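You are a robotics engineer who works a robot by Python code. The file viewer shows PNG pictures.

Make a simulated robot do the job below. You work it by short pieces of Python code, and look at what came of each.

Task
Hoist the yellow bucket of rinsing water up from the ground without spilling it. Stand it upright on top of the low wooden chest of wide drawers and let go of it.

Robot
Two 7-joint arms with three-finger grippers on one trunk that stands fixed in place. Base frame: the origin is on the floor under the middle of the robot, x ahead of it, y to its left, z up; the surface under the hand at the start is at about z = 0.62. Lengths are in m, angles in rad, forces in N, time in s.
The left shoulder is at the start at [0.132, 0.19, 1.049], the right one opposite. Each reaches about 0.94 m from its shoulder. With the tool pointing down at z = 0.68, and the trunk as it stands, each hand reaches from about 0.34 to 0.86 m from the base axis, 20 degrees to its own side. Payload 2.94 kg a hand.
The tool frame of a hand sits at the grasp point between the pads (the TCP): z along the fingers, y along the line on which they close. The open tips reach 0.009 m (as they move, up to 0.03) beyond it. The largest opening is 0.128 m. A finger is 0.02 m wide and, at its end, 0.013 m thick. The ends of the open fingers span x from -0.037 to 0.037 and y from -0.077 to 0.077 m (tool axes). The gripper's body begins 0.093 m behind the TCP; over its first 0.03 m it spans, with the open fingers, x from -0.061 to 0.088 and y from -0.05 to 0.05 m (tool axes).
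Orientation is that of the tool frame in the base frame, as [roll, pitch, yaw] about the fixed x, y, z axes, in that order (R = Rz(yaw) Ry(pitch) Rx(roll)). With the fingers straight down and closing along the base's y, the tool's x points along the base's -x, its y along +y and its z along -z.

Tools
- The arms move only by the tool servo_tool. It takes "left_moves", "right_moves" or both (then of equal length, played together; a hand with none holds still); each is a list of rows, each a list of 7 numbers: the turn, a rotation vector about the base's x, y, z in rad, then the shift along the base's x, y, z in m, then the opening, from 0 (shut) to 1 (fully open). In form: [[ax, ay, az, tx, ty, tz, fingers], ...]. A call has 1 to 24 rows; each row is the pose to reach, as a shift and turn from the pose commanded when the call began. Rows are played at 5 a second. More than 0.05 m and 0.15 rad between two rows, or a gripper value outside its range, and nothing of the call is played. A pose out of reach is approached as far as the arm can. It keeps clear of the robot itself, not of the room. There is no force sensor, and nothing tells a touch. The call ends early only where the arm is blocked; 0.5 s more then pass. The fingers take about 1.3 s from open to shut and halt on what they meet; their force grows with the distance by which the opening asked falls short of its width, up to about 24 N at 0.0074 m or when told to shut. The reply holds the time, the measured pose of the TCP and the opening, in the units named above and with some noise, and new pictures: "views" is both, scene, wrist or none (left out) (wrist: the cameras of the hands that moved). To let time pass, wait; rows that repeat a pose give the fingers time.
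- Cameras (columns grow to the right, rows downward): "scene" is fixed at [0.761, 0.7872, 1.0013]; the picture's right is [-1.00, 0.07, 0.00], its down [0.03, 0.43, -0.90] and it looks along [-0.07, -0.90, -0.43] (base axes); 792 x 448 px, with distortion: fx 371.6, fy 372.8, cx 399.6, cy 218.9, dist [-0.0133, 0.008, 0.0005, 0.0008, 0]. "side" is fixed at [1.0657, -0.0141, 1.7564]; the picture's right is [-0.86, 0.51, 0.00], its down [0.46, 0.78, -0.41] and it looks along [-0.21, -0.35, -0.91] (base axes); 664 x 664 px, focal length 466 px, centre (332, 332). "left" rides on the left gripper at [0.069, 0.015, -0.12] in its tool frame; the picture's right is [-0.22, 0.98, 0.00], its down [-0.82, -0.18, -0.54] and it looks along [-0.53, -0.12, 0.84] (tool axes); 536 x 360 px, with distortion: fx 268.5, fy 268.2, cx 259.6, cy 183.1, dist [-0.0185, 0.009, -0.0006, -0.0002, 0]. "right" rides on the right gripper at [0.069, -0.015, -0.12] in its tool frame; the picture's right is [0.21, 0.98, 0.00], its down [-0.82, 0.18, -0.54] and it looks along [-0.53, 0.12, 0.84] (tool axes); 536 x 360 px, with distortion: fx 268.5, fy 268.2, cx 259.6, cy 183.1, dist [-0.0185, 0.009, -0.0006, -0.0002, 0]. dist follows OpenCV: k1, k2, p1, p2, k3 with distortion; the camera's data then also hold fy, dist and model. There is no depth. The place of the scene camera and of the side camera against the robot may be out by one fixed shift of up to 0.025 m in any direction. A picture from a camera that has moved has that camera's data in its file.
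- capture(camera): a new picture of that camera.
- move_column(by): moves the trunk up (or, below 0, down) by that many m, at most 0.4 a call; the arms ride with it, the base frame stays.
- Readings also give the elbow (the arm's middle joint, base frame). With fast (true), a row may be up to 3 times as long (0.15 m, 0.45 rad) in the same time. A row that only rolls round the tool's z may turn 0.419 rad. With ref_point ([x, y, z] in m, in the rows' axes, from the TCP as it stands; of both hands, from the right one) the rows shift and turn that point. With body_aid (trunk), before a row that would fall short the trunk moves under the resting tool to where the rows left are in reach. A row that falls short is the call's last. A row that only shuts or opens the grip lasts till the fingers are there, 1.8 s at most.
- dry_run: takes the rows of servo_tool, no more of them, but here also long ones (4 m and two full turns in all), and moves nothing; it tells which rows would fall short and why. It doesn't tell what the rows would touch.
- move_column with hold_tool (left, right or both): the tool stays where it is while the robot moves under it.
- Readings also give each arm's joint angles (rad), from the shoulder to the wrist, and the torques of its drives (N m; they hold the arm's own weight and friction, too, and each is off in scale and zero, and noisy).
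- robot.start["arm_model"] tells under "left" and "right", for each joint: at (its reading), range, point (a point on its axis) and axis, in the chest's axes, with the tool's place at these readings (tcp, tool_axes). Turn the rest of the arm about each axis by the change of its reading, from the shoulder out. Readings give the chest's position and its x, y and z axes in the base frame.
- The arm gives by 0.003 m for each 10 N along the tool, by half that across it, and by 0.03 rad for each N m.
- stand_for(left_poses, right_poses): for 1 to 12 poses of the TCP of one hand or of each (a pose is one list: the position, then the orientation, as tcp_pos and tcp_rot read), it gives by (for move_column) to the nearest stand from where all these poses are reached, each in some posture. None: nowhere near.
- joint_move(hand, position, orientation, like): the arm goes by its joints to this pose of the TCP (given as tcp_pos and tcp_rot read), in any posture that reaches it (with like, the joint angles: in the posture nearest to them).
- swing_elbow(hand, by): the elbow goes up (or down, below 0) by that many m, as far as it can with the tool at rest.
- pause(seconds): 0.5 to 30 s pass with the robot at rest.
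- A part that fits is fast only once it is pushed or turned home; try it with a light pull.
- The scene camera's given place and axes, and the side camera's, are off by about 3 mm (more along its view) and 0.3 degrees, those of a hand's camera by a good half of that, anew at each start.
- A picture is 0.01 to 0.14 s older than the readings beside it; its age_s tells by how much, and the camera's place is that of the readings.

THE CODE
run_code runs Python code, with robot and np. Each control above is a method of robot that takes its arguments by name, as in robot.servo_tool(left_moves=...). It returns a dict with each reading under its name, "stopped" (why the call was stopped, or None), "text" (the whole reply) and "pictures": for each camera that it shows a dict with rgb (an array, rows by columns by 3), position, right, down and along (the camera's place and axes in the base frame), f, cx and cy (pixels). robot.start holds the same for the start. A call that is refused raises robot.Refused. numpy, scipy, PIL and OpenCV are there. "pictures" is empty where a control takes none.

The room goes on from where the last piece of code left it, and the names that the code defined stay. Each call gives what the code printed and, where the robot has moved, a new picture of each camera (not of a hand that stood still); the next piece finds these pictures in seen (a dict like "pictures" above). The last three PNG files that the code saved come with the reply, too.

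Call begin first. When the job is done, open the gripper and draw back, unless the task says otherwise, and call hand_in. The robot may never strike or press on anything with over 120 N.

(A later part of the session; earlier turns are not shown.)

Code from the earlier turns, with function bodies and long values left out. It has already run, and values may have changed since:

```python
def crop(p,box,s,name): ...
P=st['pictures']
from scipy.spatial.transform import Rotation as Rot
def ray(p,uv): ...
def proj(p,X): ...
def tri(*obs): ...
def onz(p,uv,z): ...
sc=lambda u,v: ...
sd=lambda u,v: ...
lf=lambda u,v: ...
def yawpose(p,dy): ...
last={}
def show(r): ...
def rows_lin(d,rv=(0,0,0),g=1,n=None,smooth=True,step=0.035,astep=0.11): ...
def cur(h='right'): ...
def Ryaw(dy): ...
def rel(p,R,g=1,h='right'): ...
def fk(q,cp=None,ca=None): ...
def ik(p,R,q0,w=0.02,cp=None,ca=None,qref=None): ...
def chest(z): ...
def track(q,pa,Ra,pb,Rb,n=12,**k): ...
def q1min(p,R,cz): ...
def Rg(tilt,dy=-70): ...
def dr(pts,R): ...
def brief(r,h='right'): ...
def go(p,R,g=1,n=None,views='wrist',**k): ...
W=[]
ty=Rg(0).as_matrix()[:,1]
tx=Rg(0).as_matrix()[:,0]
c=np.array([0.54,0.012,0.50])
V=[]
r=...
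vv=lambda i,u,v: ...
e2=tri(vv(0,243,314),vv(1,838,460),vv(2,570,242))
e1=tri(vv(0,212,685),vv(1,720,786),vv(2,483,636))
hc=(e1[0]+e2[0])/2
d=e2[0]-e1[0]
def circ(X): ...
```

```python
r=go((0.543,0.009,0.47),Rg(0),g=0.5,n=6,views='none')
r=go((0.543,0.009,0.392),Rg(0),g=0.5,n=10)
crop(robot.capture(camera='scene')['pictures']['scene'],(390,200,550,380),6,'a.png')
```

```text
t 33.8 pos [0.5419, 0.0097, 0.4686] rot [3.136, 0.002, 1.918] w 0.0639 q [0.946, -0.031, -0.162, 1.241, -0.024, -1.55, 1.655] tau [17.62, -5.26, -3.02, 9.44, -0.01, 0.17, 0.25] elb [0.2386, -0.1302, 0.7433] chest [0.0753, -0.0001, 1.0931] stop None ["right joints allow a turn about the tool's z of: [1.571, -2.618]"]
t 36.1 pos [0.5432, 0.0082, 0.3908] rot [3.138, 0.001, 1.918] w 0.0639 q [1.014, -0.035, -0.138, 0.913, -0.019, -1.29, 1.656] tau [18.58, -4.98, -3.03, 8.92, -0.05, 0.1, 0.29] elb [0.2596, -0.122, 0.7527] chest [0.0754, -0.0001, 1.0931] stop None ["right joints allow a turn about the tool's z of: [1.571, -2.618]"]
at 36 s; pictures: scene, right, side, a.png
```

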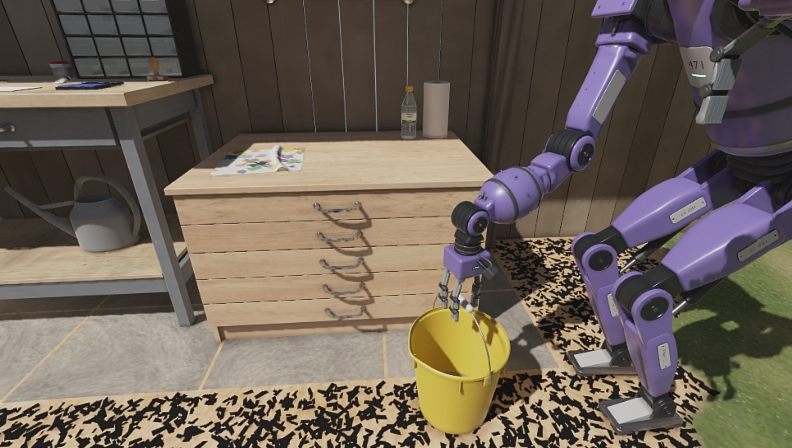

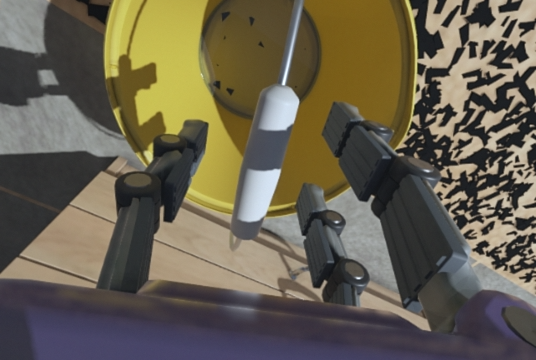

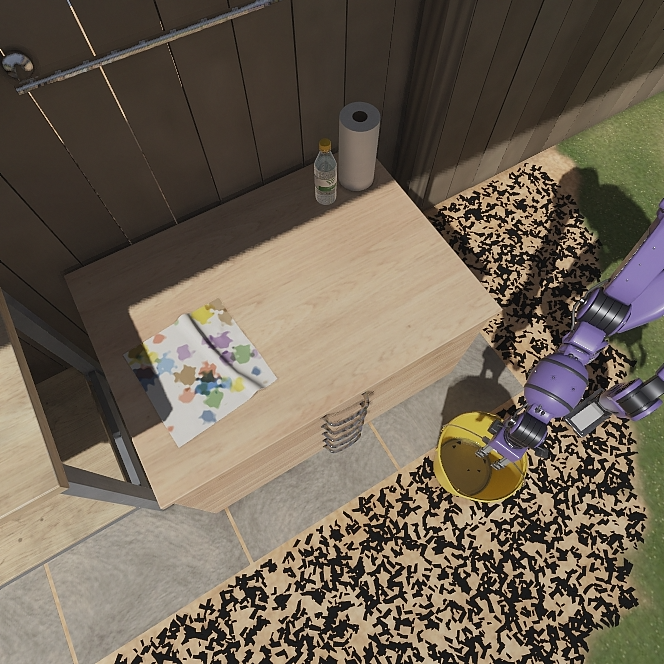

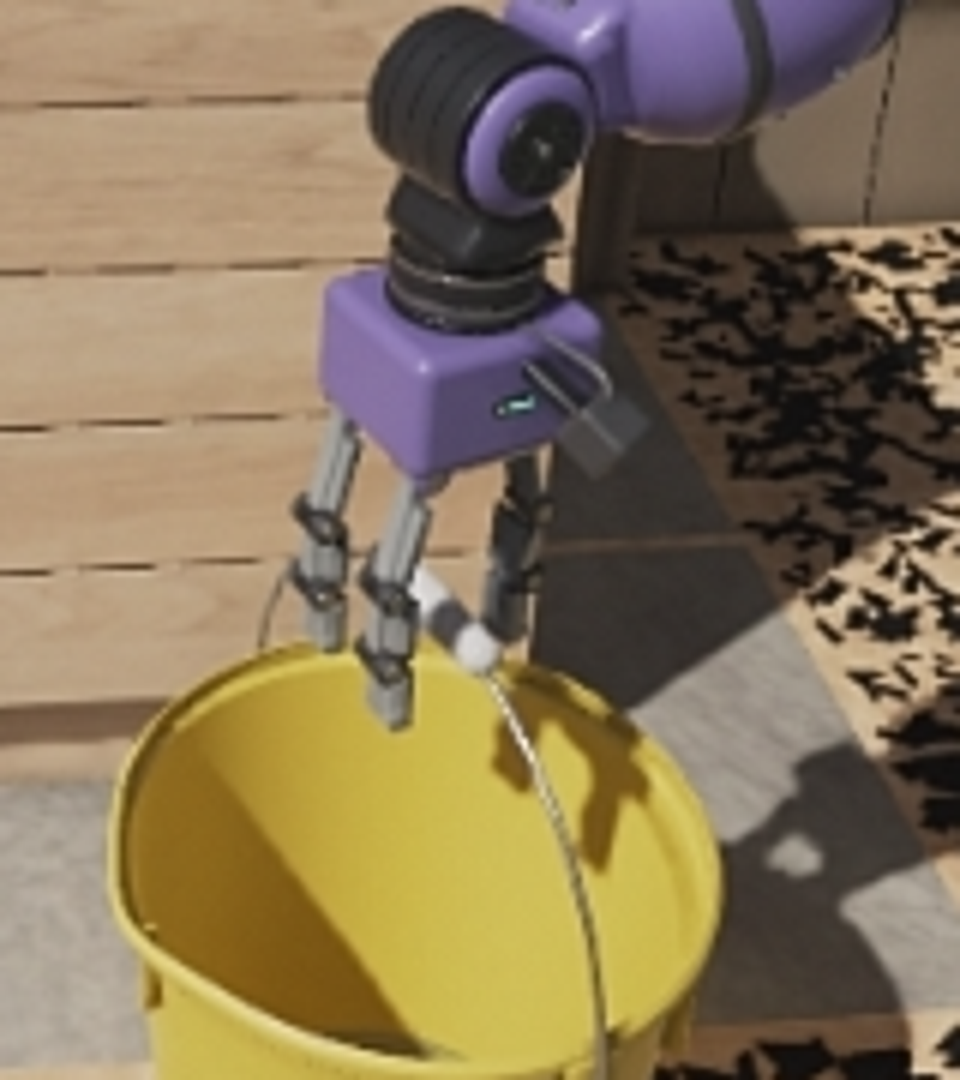

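```python
r=robot.servo_tool(right_moves=[[0,0,0,0,0,0,g] for g in (0.4,0.3,0.24,0.2,0.15,0.1,0,0,0)],views='wrist');brief(r)
G0=r['pictures']['right'];crop(G0,(150,40,400,300),4,'a.png')
def taus(n=4):
    T=[]
    for i in range(n):
        r=robot.pause(seconds=0.5);T.append(r['right_joint torques'])
    last.update({k:v for k,v in r.items() if k!='pictures'})
    return np.mean(T,0)
t0=taus();print(t0)
```

```text
t 39.5 pos [0.5434, 0.0082, 0.3928] rot [-3.136, 0.001, 1.917] w 0.0191 q [1.018, -0.035, -0.134, 0.908, -0.016, -1.295, 1.655] tau [18.94, -5.09, -3.18, 8.43, -0.09, 0.03, 0.29] elb [0.2584, -0.1228, 0.7532] chest [0.0754, -0.0001, 1.0931] stop None ["right joints allow a turn about the tool's z of: [1.571, -2.618]"]
[18.955  -4.905  -3.3025  8.3775 -0.06   -0.03    0.2825]
at 42 s; pictures: scene, right, side, a.png
```

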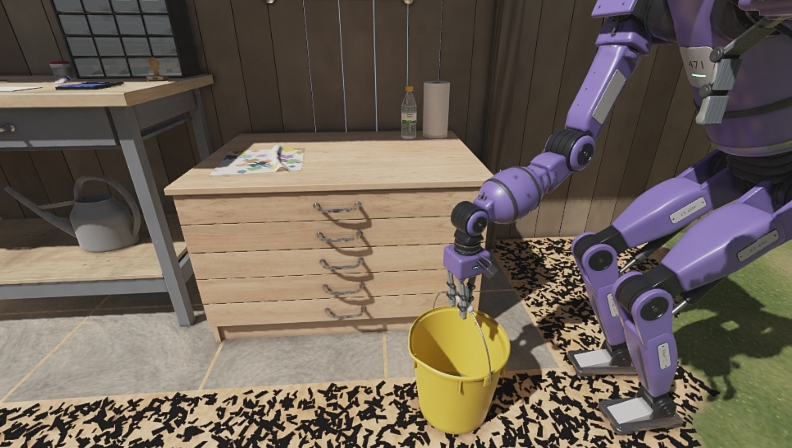

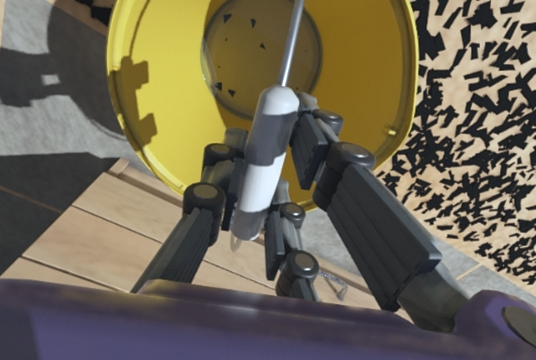

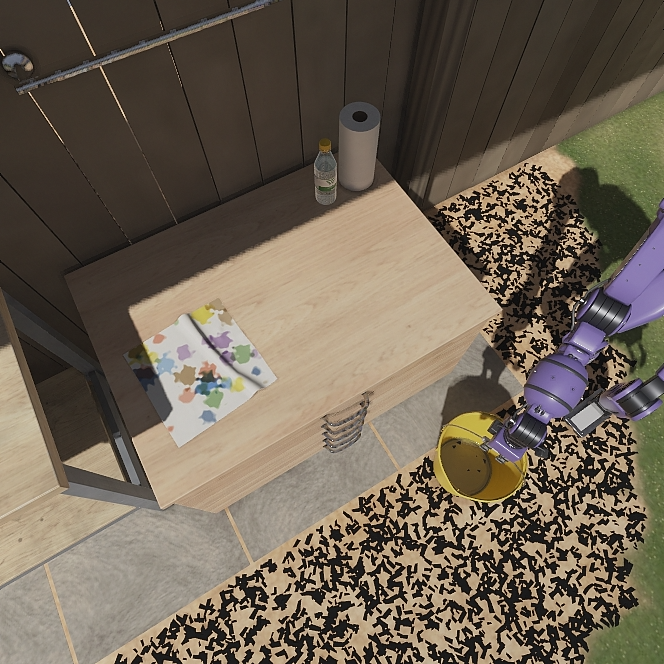

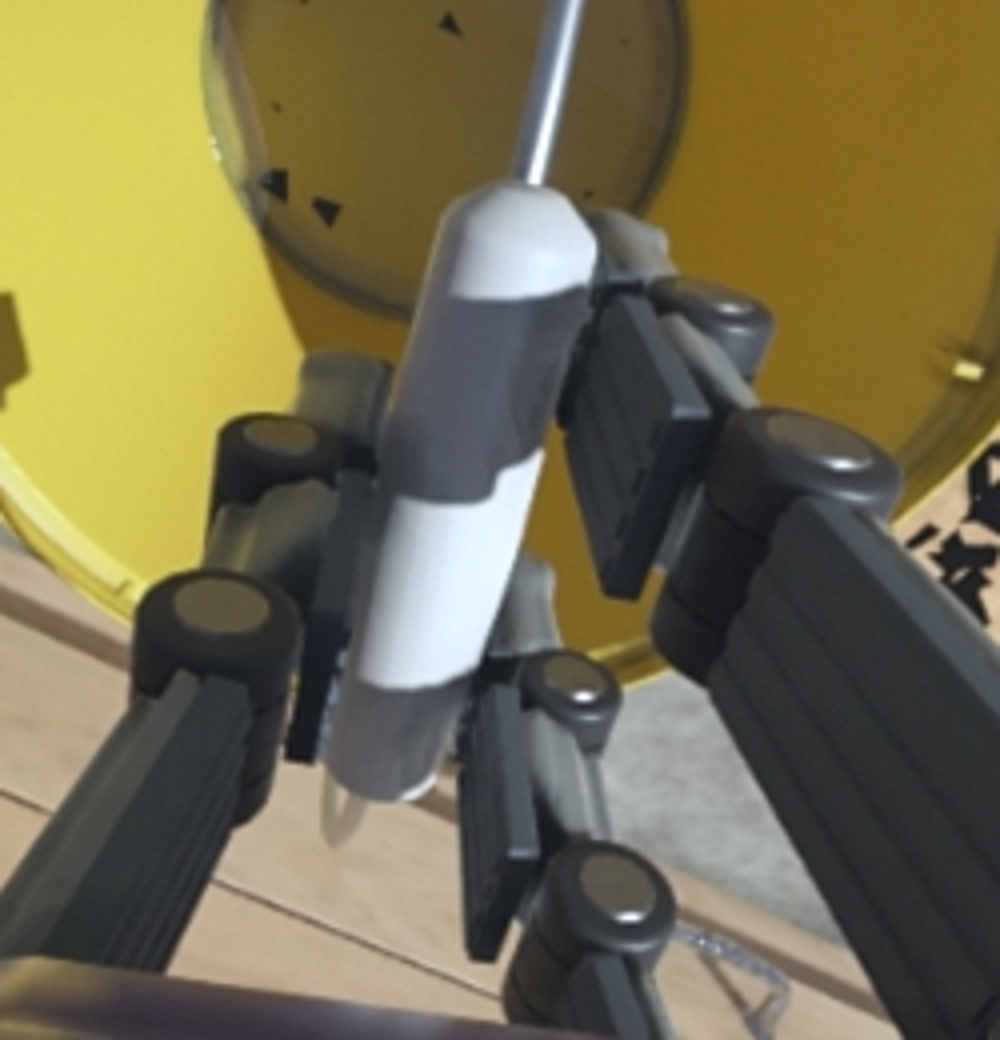

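```python
r=robot.servo_tool(right_moves=rows_lin((0,0,0.04),g=0,n=12),views='wrist');brief(r)
t1=taus();print(t1,t1-t0)
def load(q,dt):
    p,R,pts,axs=fk(q);J=np.array([np.cross(axs[i],p-pts[i]) for i in range(7)])
    return (J[:,2]@dt)/(J[:,2]@J[:,2])
print('load N',load(last['right_joint angles'],t1-t0))
G1=robot.capture(camera='right')['pictures']['right'];crop(G1,(150,40,400,300),4,'a.png')
crop(robot.capture(camera='scene')['pictures']['scene'],(380,240,540,448),5,'b.png')
```

```text
t 44.4 pos [0.5429, 0.0096, 0.4332] rot [-3.137, -0.005, 1.918] w 0.0191 q [0.977, -0.023, -0.159, 1.096, -0.002, -1.443, 1.656] tau [21.63, -5.85, -2.73, 11.7, -0.16, -0.05, 0.31] elb [0.2463, -0.1283, 0.7454] chest [0.0746, 0.0008, 1.0921] stop None ["right joints allow a turn about the tool's z of: [1.571, -2.618]"]
[22.27   -5.185  -3.2675 11.9675 -0.19    0.035   0.3125] [ 3.315 -0.28   0.035  3.59  -0.13   0.065  0.03 ]
load N 8.430314464042635
at 47 s; pictures: scene, right, side, a.png, b.png
```

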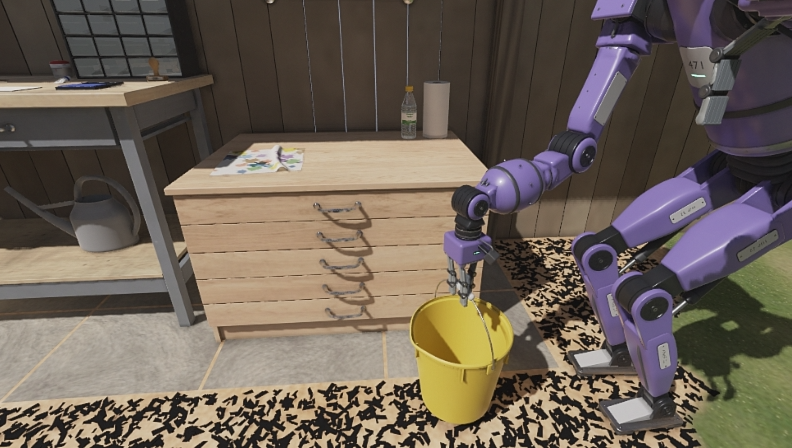

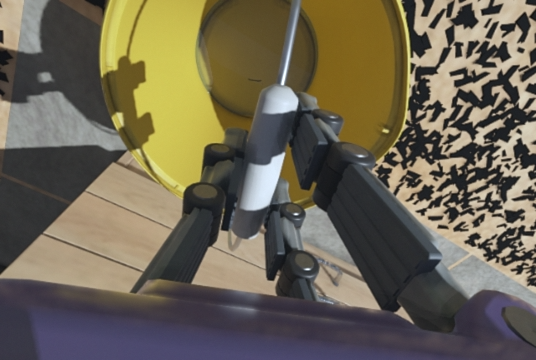

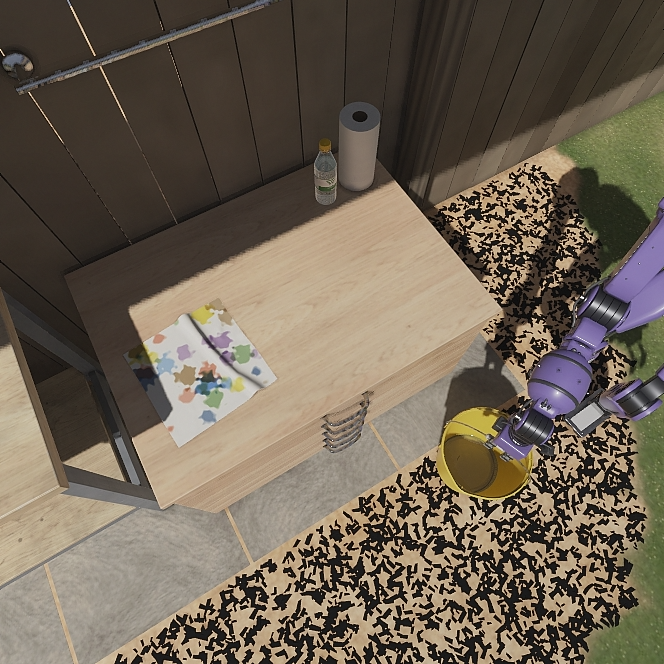

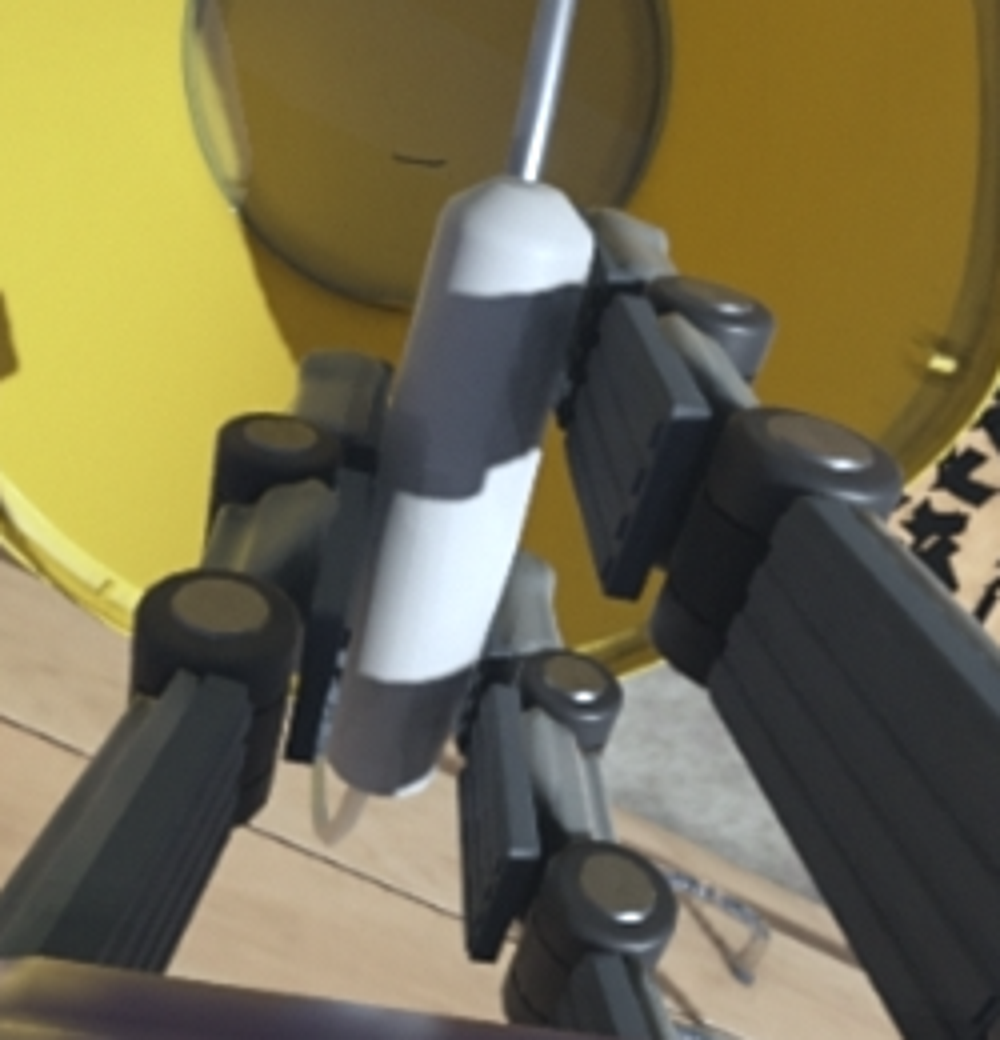

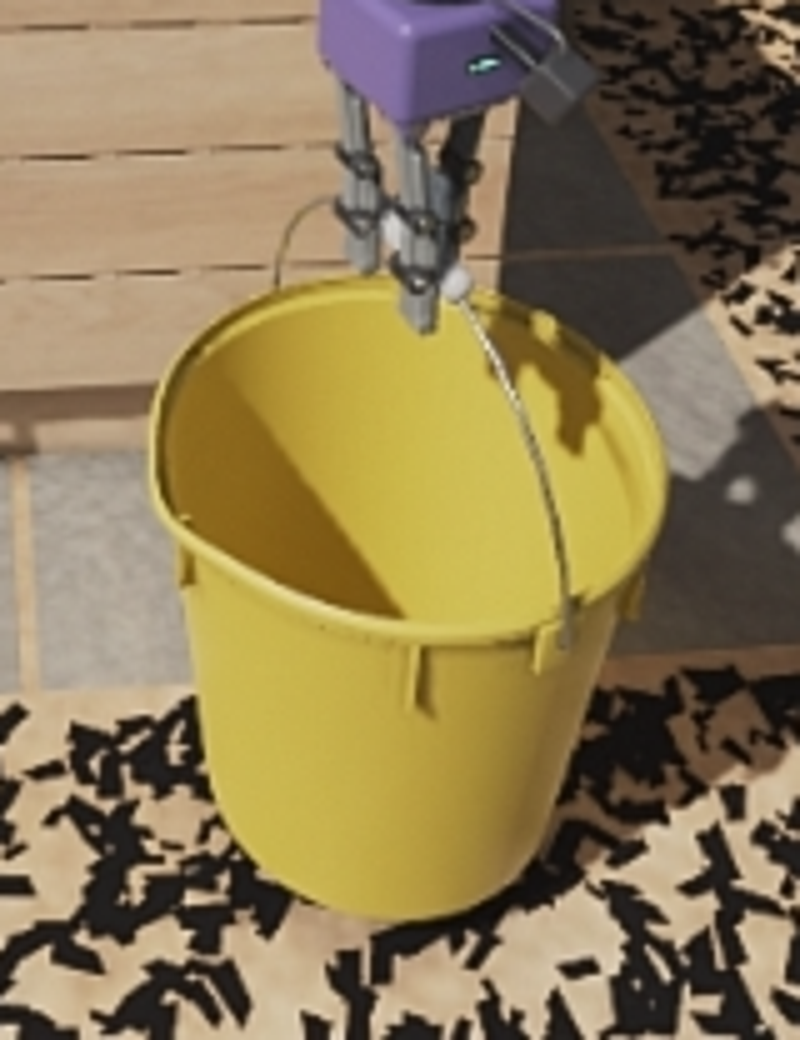

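```python
print(robot.dry_run(right_moves=[[0,0,0,0,0,0.11,0]])['text'])
r=robot.servo_tool(right_moves=rows_lin((-0.005,0,0.11),g=0,n=16),views='none');brief(r)
r=robot.move_column(by=0.08);brief(r)
robot.pause(seconds=1.0)
G=robot.capture(camera='right')['pictures']['right'];crop(G,(150,40,400,300),4,'a.png')
```

```text
every row is in reach
t 50.4 pos [0.5384, 0.0084, 0.5427] rot [-3.135, 0.0, 1.918] w 0.0189 q [0.941, -0.037, -0.159, 1.466, -0.028, -1.782, 1.648] tau [22.34, -6.67, -3.44, 11.95, 0.01, -0.09, 0.34] elb [0.235, -0.1285, 0.7416] chest [0.0746, 0.0009, 1.0921] stop None ["right joints allow a turn about the tool's z of: [1.571, -2.443]"]
t 51.9 pos [0.5386, 0.0089, 0.6201] rot [-3.137, -0.002, 1.918] w 0.0189 q [0.892, -0.237, 0.072, 1.424, -0.276, -1.74, 1.44] tau [22.54, -7.87, -6.44, 11.98, -0.18, 0.12, 0.3] elb [0.2097, -0.0676, 0.8305] chest [0.0612, -0.0007, 1.1683] stop None []
at 53 s; pictures: scene, right, left, side, a.png
```

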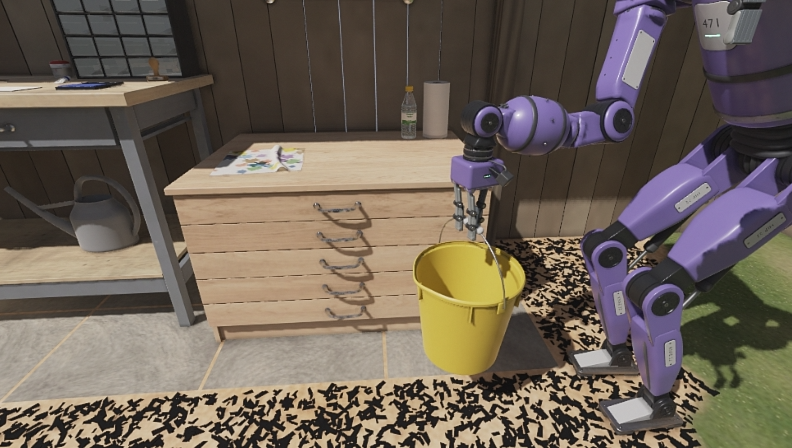

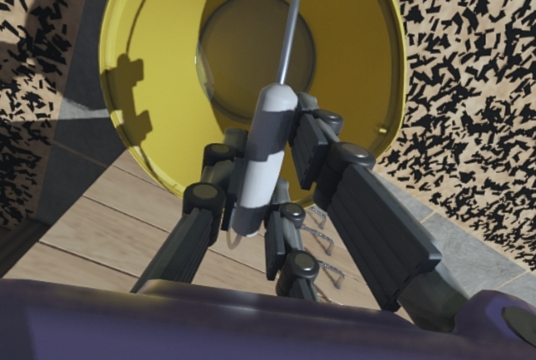

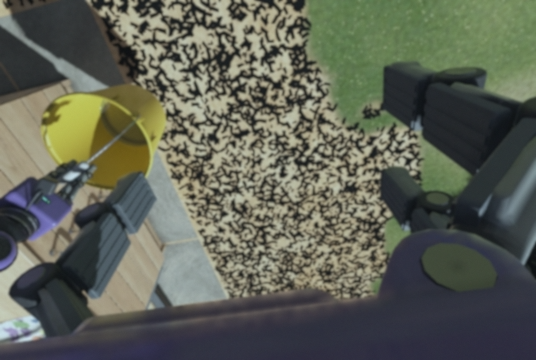

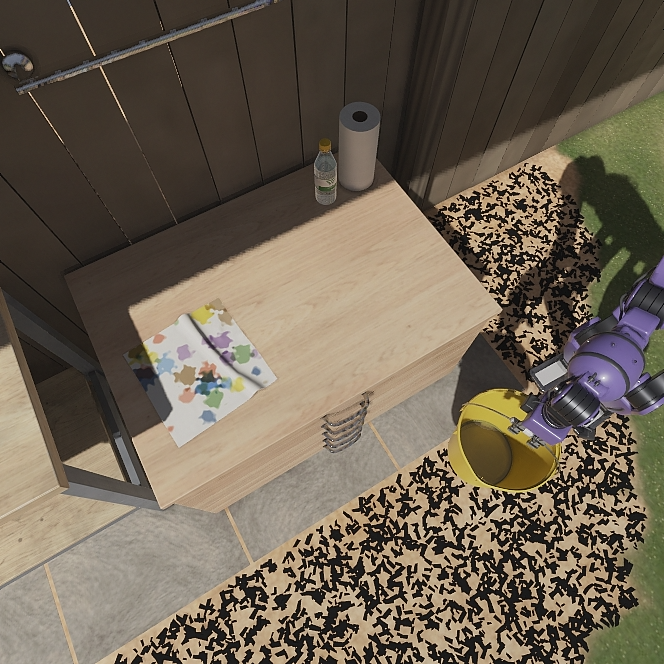

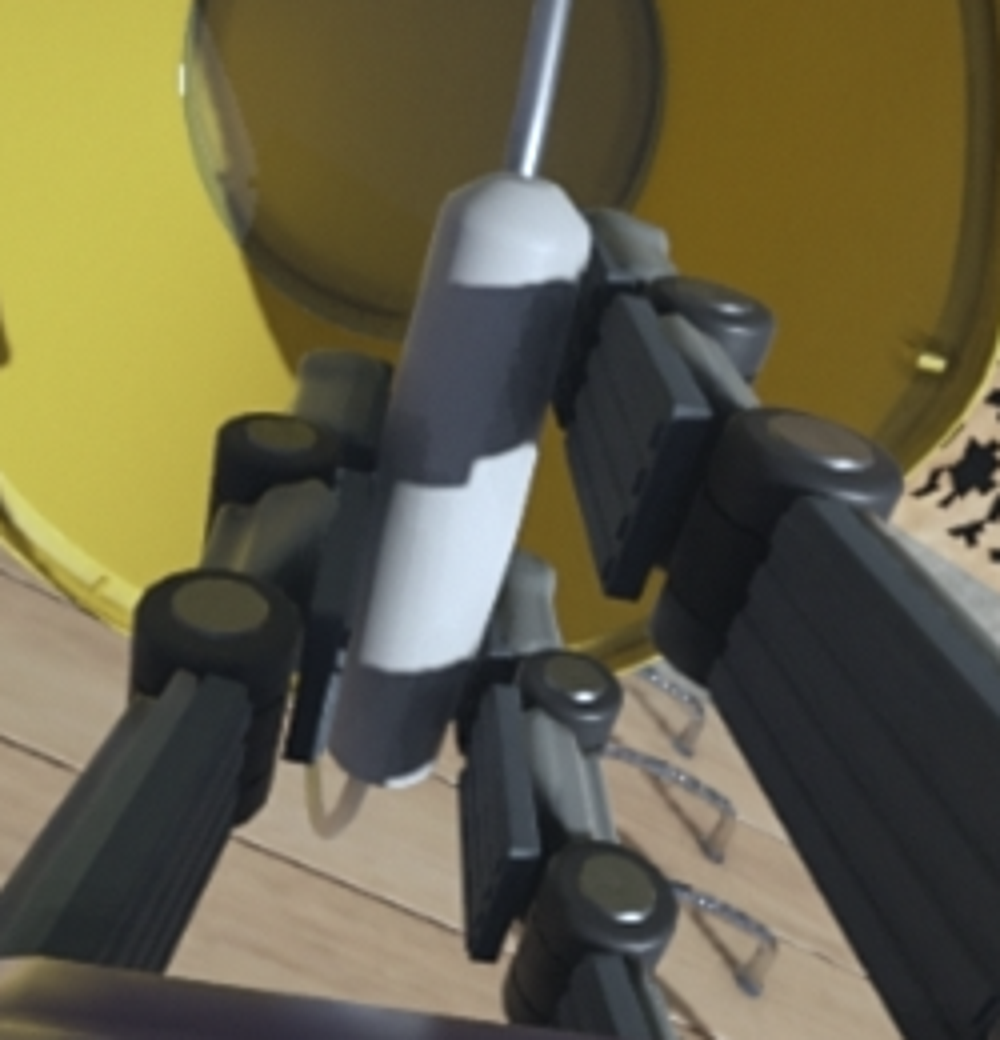

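```python
qn=np.array(last['right_joint angles']);pn,Rn,_,_=fk(qn)
for q2 in (0.1,0.25,0.4):
    qr=qn.copy();qr[1]=q2;qr[2]=-1.2*(q2+0.18);qr[4]=1.4*(q2+0.03)
    qt,e=ik(pn,Rot.from_matrix(Rn),qr)
    pm,Rm,_,_=fk((qn+qt)/2)
    print(qt,round(e,4),'mid dev',pm-pn,Rot.from_matrix(Rm@Rn.T).as_rotvec(),'elbow',fk(qt)[2][3])
```

```text
[ 0.9149  0.0233 -0.2449  1.4255  0.0849 -1.7671  1.725 ] 0.0 mid dev [0.0079 0.003  0.005 ] [ 0.009  -0.021  -0.0016] elbow [ 0.2431 -0.1505  0.8246]
[ 0.9502  0.1359 -0.3833  1.4277  0.2462 -1.7463  1.8528] 0.0001 mid dev [0.0156 0.0076 0.0104] [ 0.0189 -0.0436  0.0013] elbow [ 0.2624 -0.1832  0.8306]
[ 0.9993  0.2423 -0.5234  1.4306  0.4018 -1.7059  1.975 ] 0.0001 mid dev [0.025  0.0153 0.0178] [ 0.0323 -0.0735  0.0102] elbow [ 0.2842 -0.2126  0.8426]
at 53 s; pictures: none, as the robot has not moved
```

```python
qt=[0.925,0.06,-0.29,1.426,0.137,-1.762,1.767]
try:
    r=robot.joint_move(hand='right',position=list(last['right_tcp_pos']),orientation=list(last['right_tcp_rot']),like=qt);brief(r)
    if r['right_joint angles'][1]>0:
        r=robot.swing_elbow(hand='right',by=0.02);brief(r)
except robot.Refused as ex: print(ex)
r=robot.move_column(by=0.165);brief(r)
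dr([(0.53,-0.03,0.9),(0.53,-0.05,1.075),(0.54,-0.25,1.075),(0.57,-0.49,1.075),(0.57,-0.49,1.0)],Rg(0))
G=robot.capture(camera='right')['pictures']['right'];crop(G,(150,40,400,300),4,'a.png')
```

```text
t 54.2 pos [0.539, 0.0095, 0.619] rot [-3.134, -0.008, 1.915] w 0.0189 q [0.922, 0.038, -0.258, 1.421, 0.112, -1.77, 1.74] tau [23.22, -5.28, -1.6, 11.76, -0.17, 0.18, 0.27] elb [0.2488, -0.1546, 0.8262] chest [0.0618, 0.0007, 1.1672] stop None []
t 55.2 pos [0.5377, 0.0102, 0.6193] rot [-3.137, -0.007, 1.916] w 0.0189 q [1.007, 0.251, -0.532, 1.429, 0.421, -1.703, 1.983] tau [23.2, -1.55, 2.51, 10.9, -0.19, 0.0, 0.27] elb [0.2889, -0.214, 0.8423] chest [0.0618, 0.0005, 1.1672] stop None []
t 58.0 pos [0.538, 0.0088, 0.7821] rot [-3.14, -0.007, 1.916] w 0.0189 q [0.74, -0.061, -0.237, 1.059, 0.122, -1.602, 1.674] tau [25.8, -4.57, -1.92, 11.4, -0.03, -0.04, 0.23] elb [0.2337, -0.1341, 1.041] chest [-0.0084, 0.0005, 1.336] stop None []
  -> every row is in reach
at 58 s; pictures: scene, right, left, side, a.png
```

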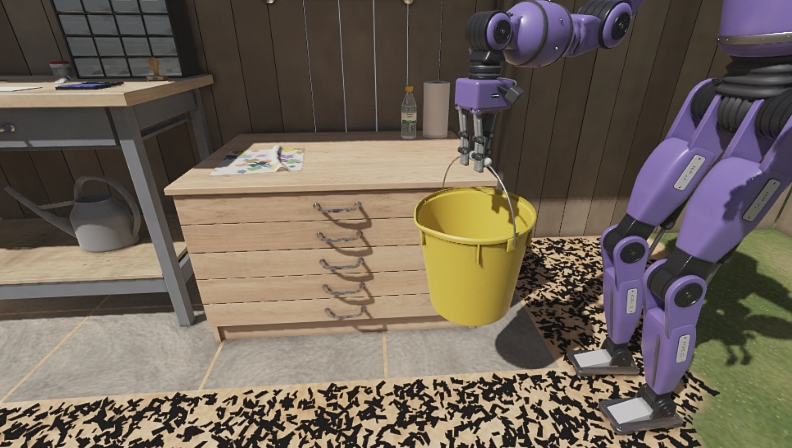

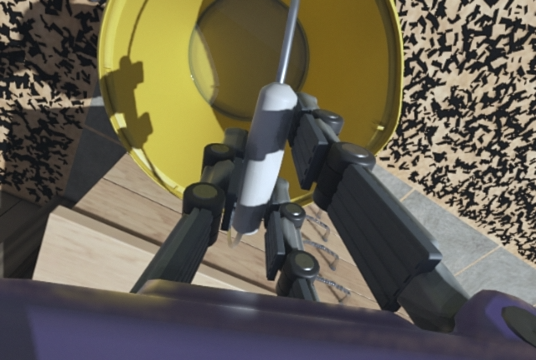

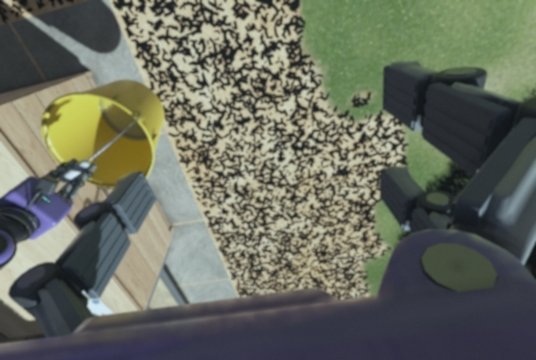

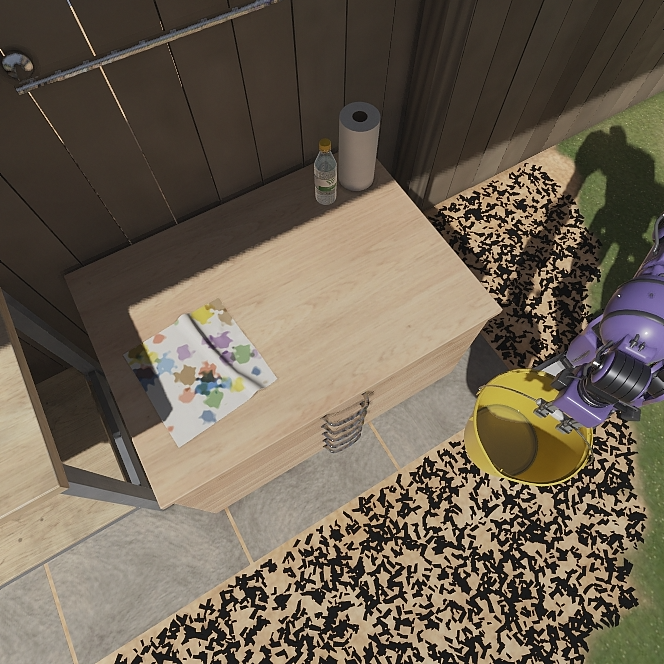

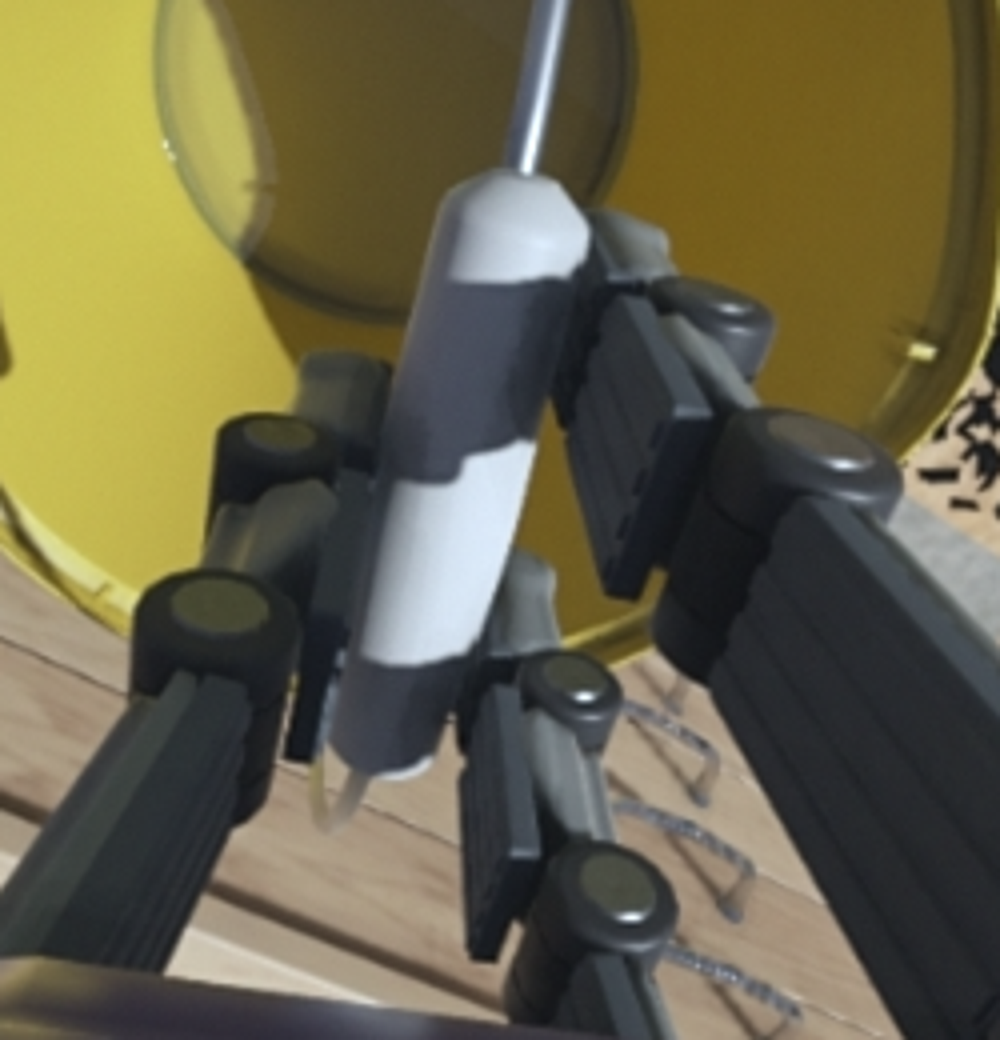

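```python
r=go((0.53,-0.04,0.9),Rg(0),g=0,n=9,views='none') if False else None
p0,_=cur()
rows=rows_lin(np.array((0.53,-0.05,1.075))-p0,g=0,n=22)
print(robot.dry_run(right_moves=rows)['text'])
r=robot.servo_tool(right_moves=rows,views='both');brief(r)
crop(r['pictures']['right'],(150,40,400,300),4,'a.png')
```

```text
every row is in reach
t 62.9 pos [0.5313, -0.0504, 1.0777] rot [-3.137, 0.004, 1.917] w 0.0189 q [1.143, 0.56, -0.663, 1.649, 1.112, -1.99, 2.258] tau [29.98, 4.27, 8.06, 4.63, 0.0, -0.06, 0.36] elb [0.3473, -0.3023, 1.1942] chest [-0.0086, 0.0007, 1.3357] stop None ["right joints allow a turn about the tool's z of: [0.698, -5.236]"]
at 63 s; pictures: scene, right, side, a.png
```

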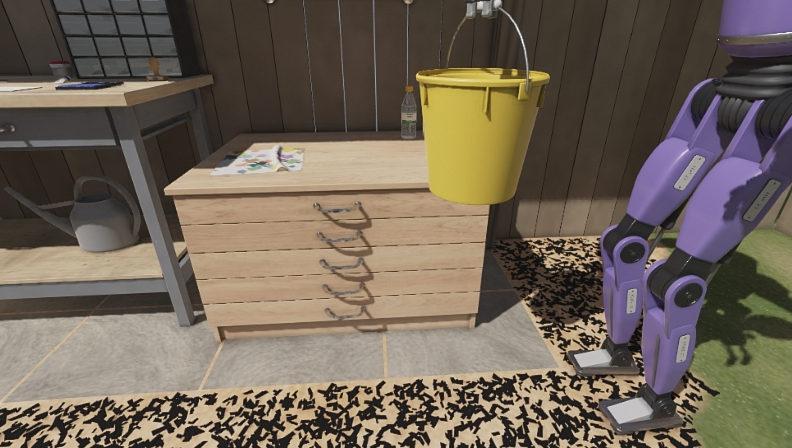

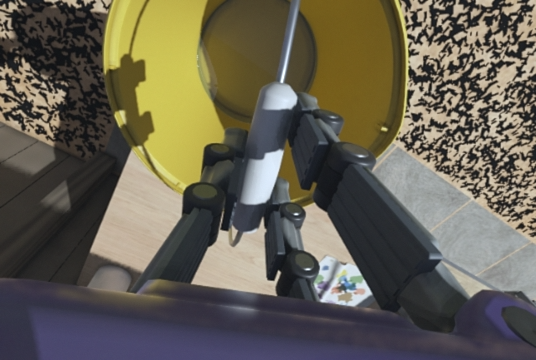

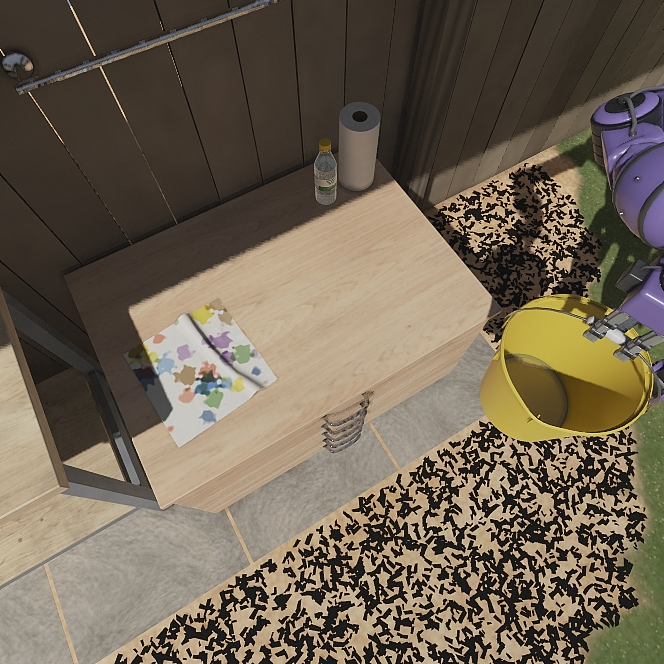

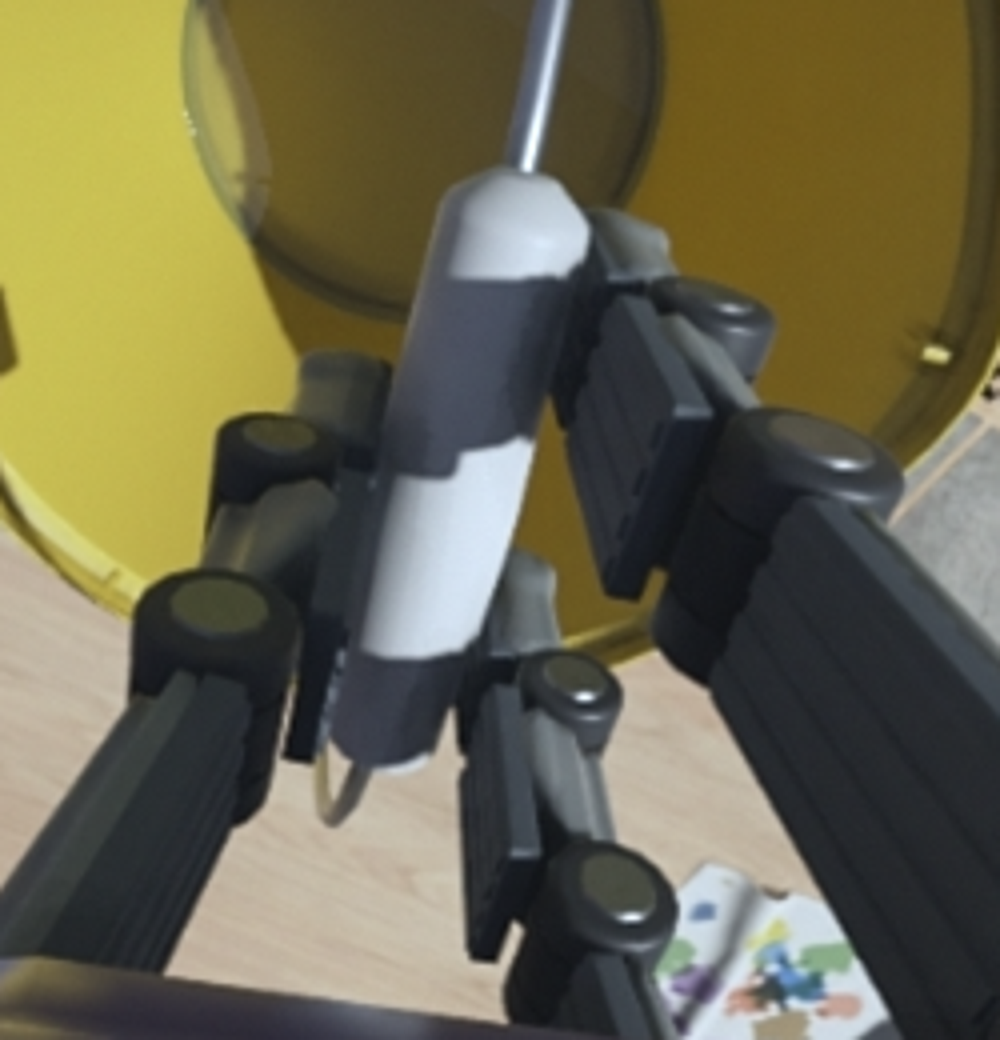

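```python
p0,_=cur()
rows=rows_lin(np.array((0.575,-0.49,1.072))-p0,g=0,n=24)
t=robot.dry_run(right_moves=rows)['text'];print(t)
if t.startswith('every'):
    r=robot.servo_tool(right_moves=rows,views='both');brief(r)
    crop(r['pictures']['right'],(150,40,400,300),4,'a.png')
    crop(r['pictures']['scene'],(350,0,530,200),5,'b.png')
```

```text
every row is in reach
t 68.9 pos [0.5735, -0.4907, 1.0736] rot [-3.137, 0.004, 1.917] w 0.0189 q [1.035, 1.241, -0.719, 1.169, 1.407, -1.628, 1.332] tau [27.18, 17.34, 8.96, 1.73, 0.09, -0.1, 0.3] elb [0.2348, -0.496, 1.3001] chest [-0.0085, 0.0003, 1.3356] stop None ["right joints allow a turn about the tool's z of: [1.571, -4.189]"]
at 69 s; pictures: scene, right, side, a.png, b.png
```

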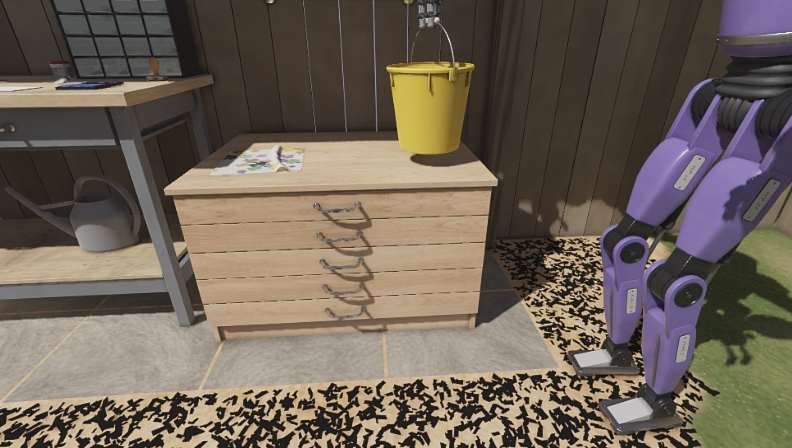

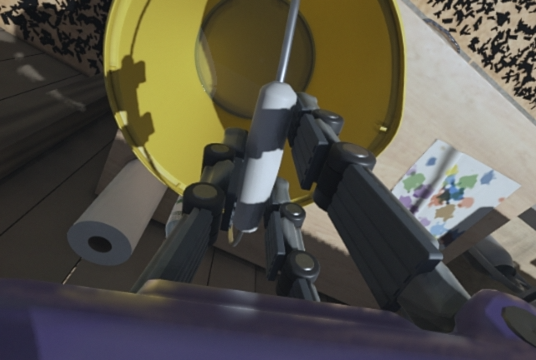

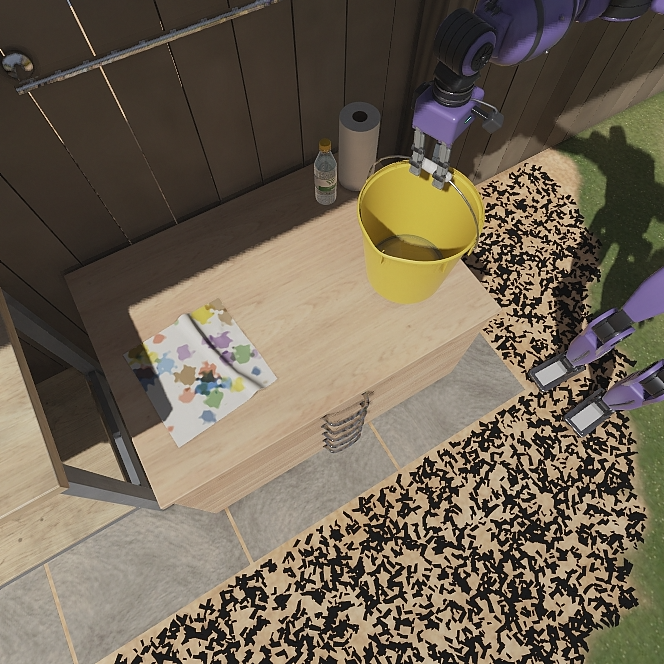

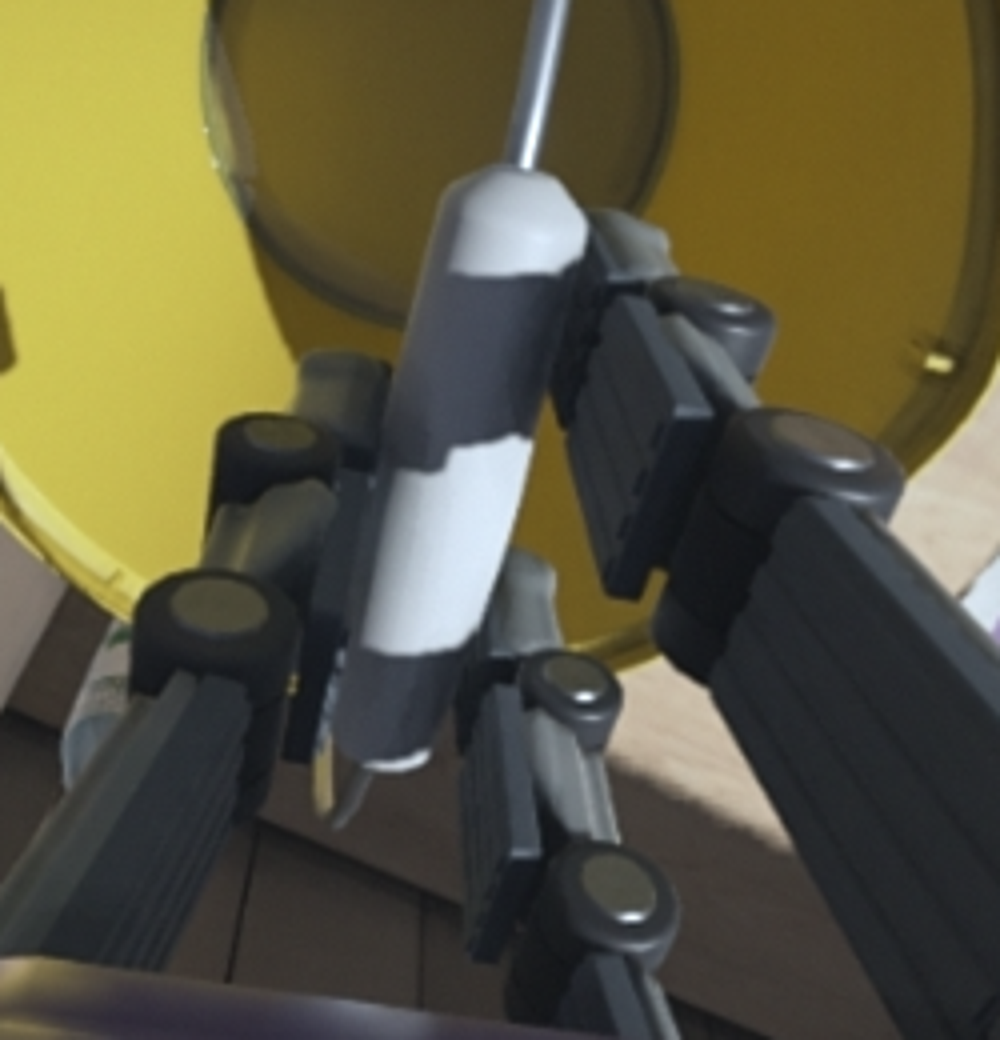

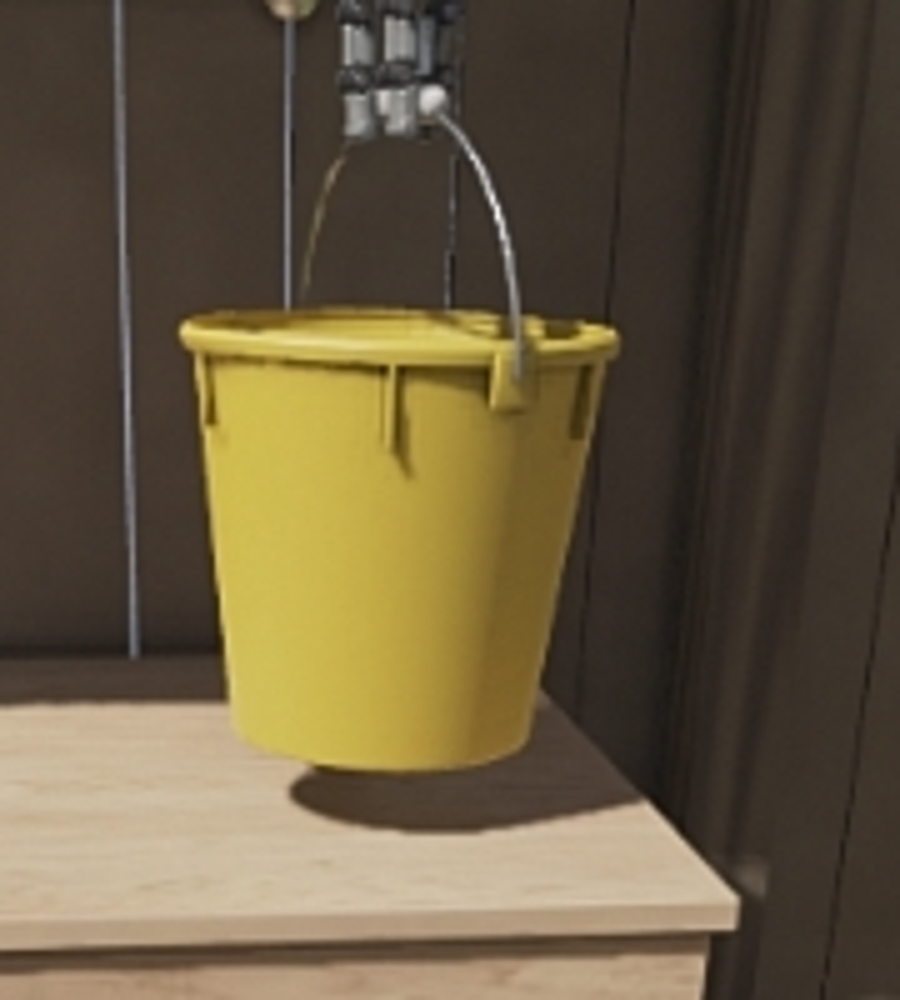

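```python
r=robot.servo_tool(right_moves=rows_lin((0,0,-0.042),g=0,n=10),views='none');brief(r)
tb=taus(2);print(tb)
for i in range(8):
    r=robot.servo_tool(right_moves=[[0,0,0,0,0,-0.002,0],[0,0,0,0,0,-0.004,0]],views='none');last.update({k:v for k,v in r.items() if k!='pictures'})
    dl=load(r['right_joint angles'],np.array(r['right_joint torques'])-tb)
    print(r['t'],r['right_tcp_pos'],r['right_joint torques'],'dload',round(dl,1),r['stopped'])
    if dl<-6 or r['stopped']:break
crop(robot.capture(camera='right')['pictures']['right'],(150,40,400,300),4,'a.png')
crop(robot.capture(camera='scene')['pictures']['scene'],(350,0,530,200),5,'b.png')
```

```text
t 71.7 pos [0.576, -0.4895, 1.03] rot [-3.137, 0.002, 1.917] w 0.0189 q [0.997, 1.206, -0.75, 1.141, 1.395, -1.553, 1.323] tau [26.18, 18.34, 9.65, 2.05, 0.05, -0.16, 0.39] elb [0.2396, -0.492, 1.2817] chest [-0.0086, 0.0003, 1.3358] stop None ["right joints allow a turn about the tool's z of: [1.745, -4.189]"]
[27.26  18.28   8.985  1.81  -0.04   0.055  0.285]
73.7 [0.5748, -0.4899, 1.0265] [26.31, 18.91, 8.64, 1.71, 0.01, 0.05, 0.37] dload -0.8 None
74.6 [0.5739, -0.4887, 1.0216] [26.05, 18.5, 9.15, 1.21, -0.17, -0.1, 0.3] dload -1.1 None
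75.3 [0.5731, -0.491, 1.0212] [22.87, 14.57, 6.1, 1.77, 0.29, -0.04, 0.25] dload -9.1 None
at 75 s; pictures: scene, right, side, a.png, b.png
```

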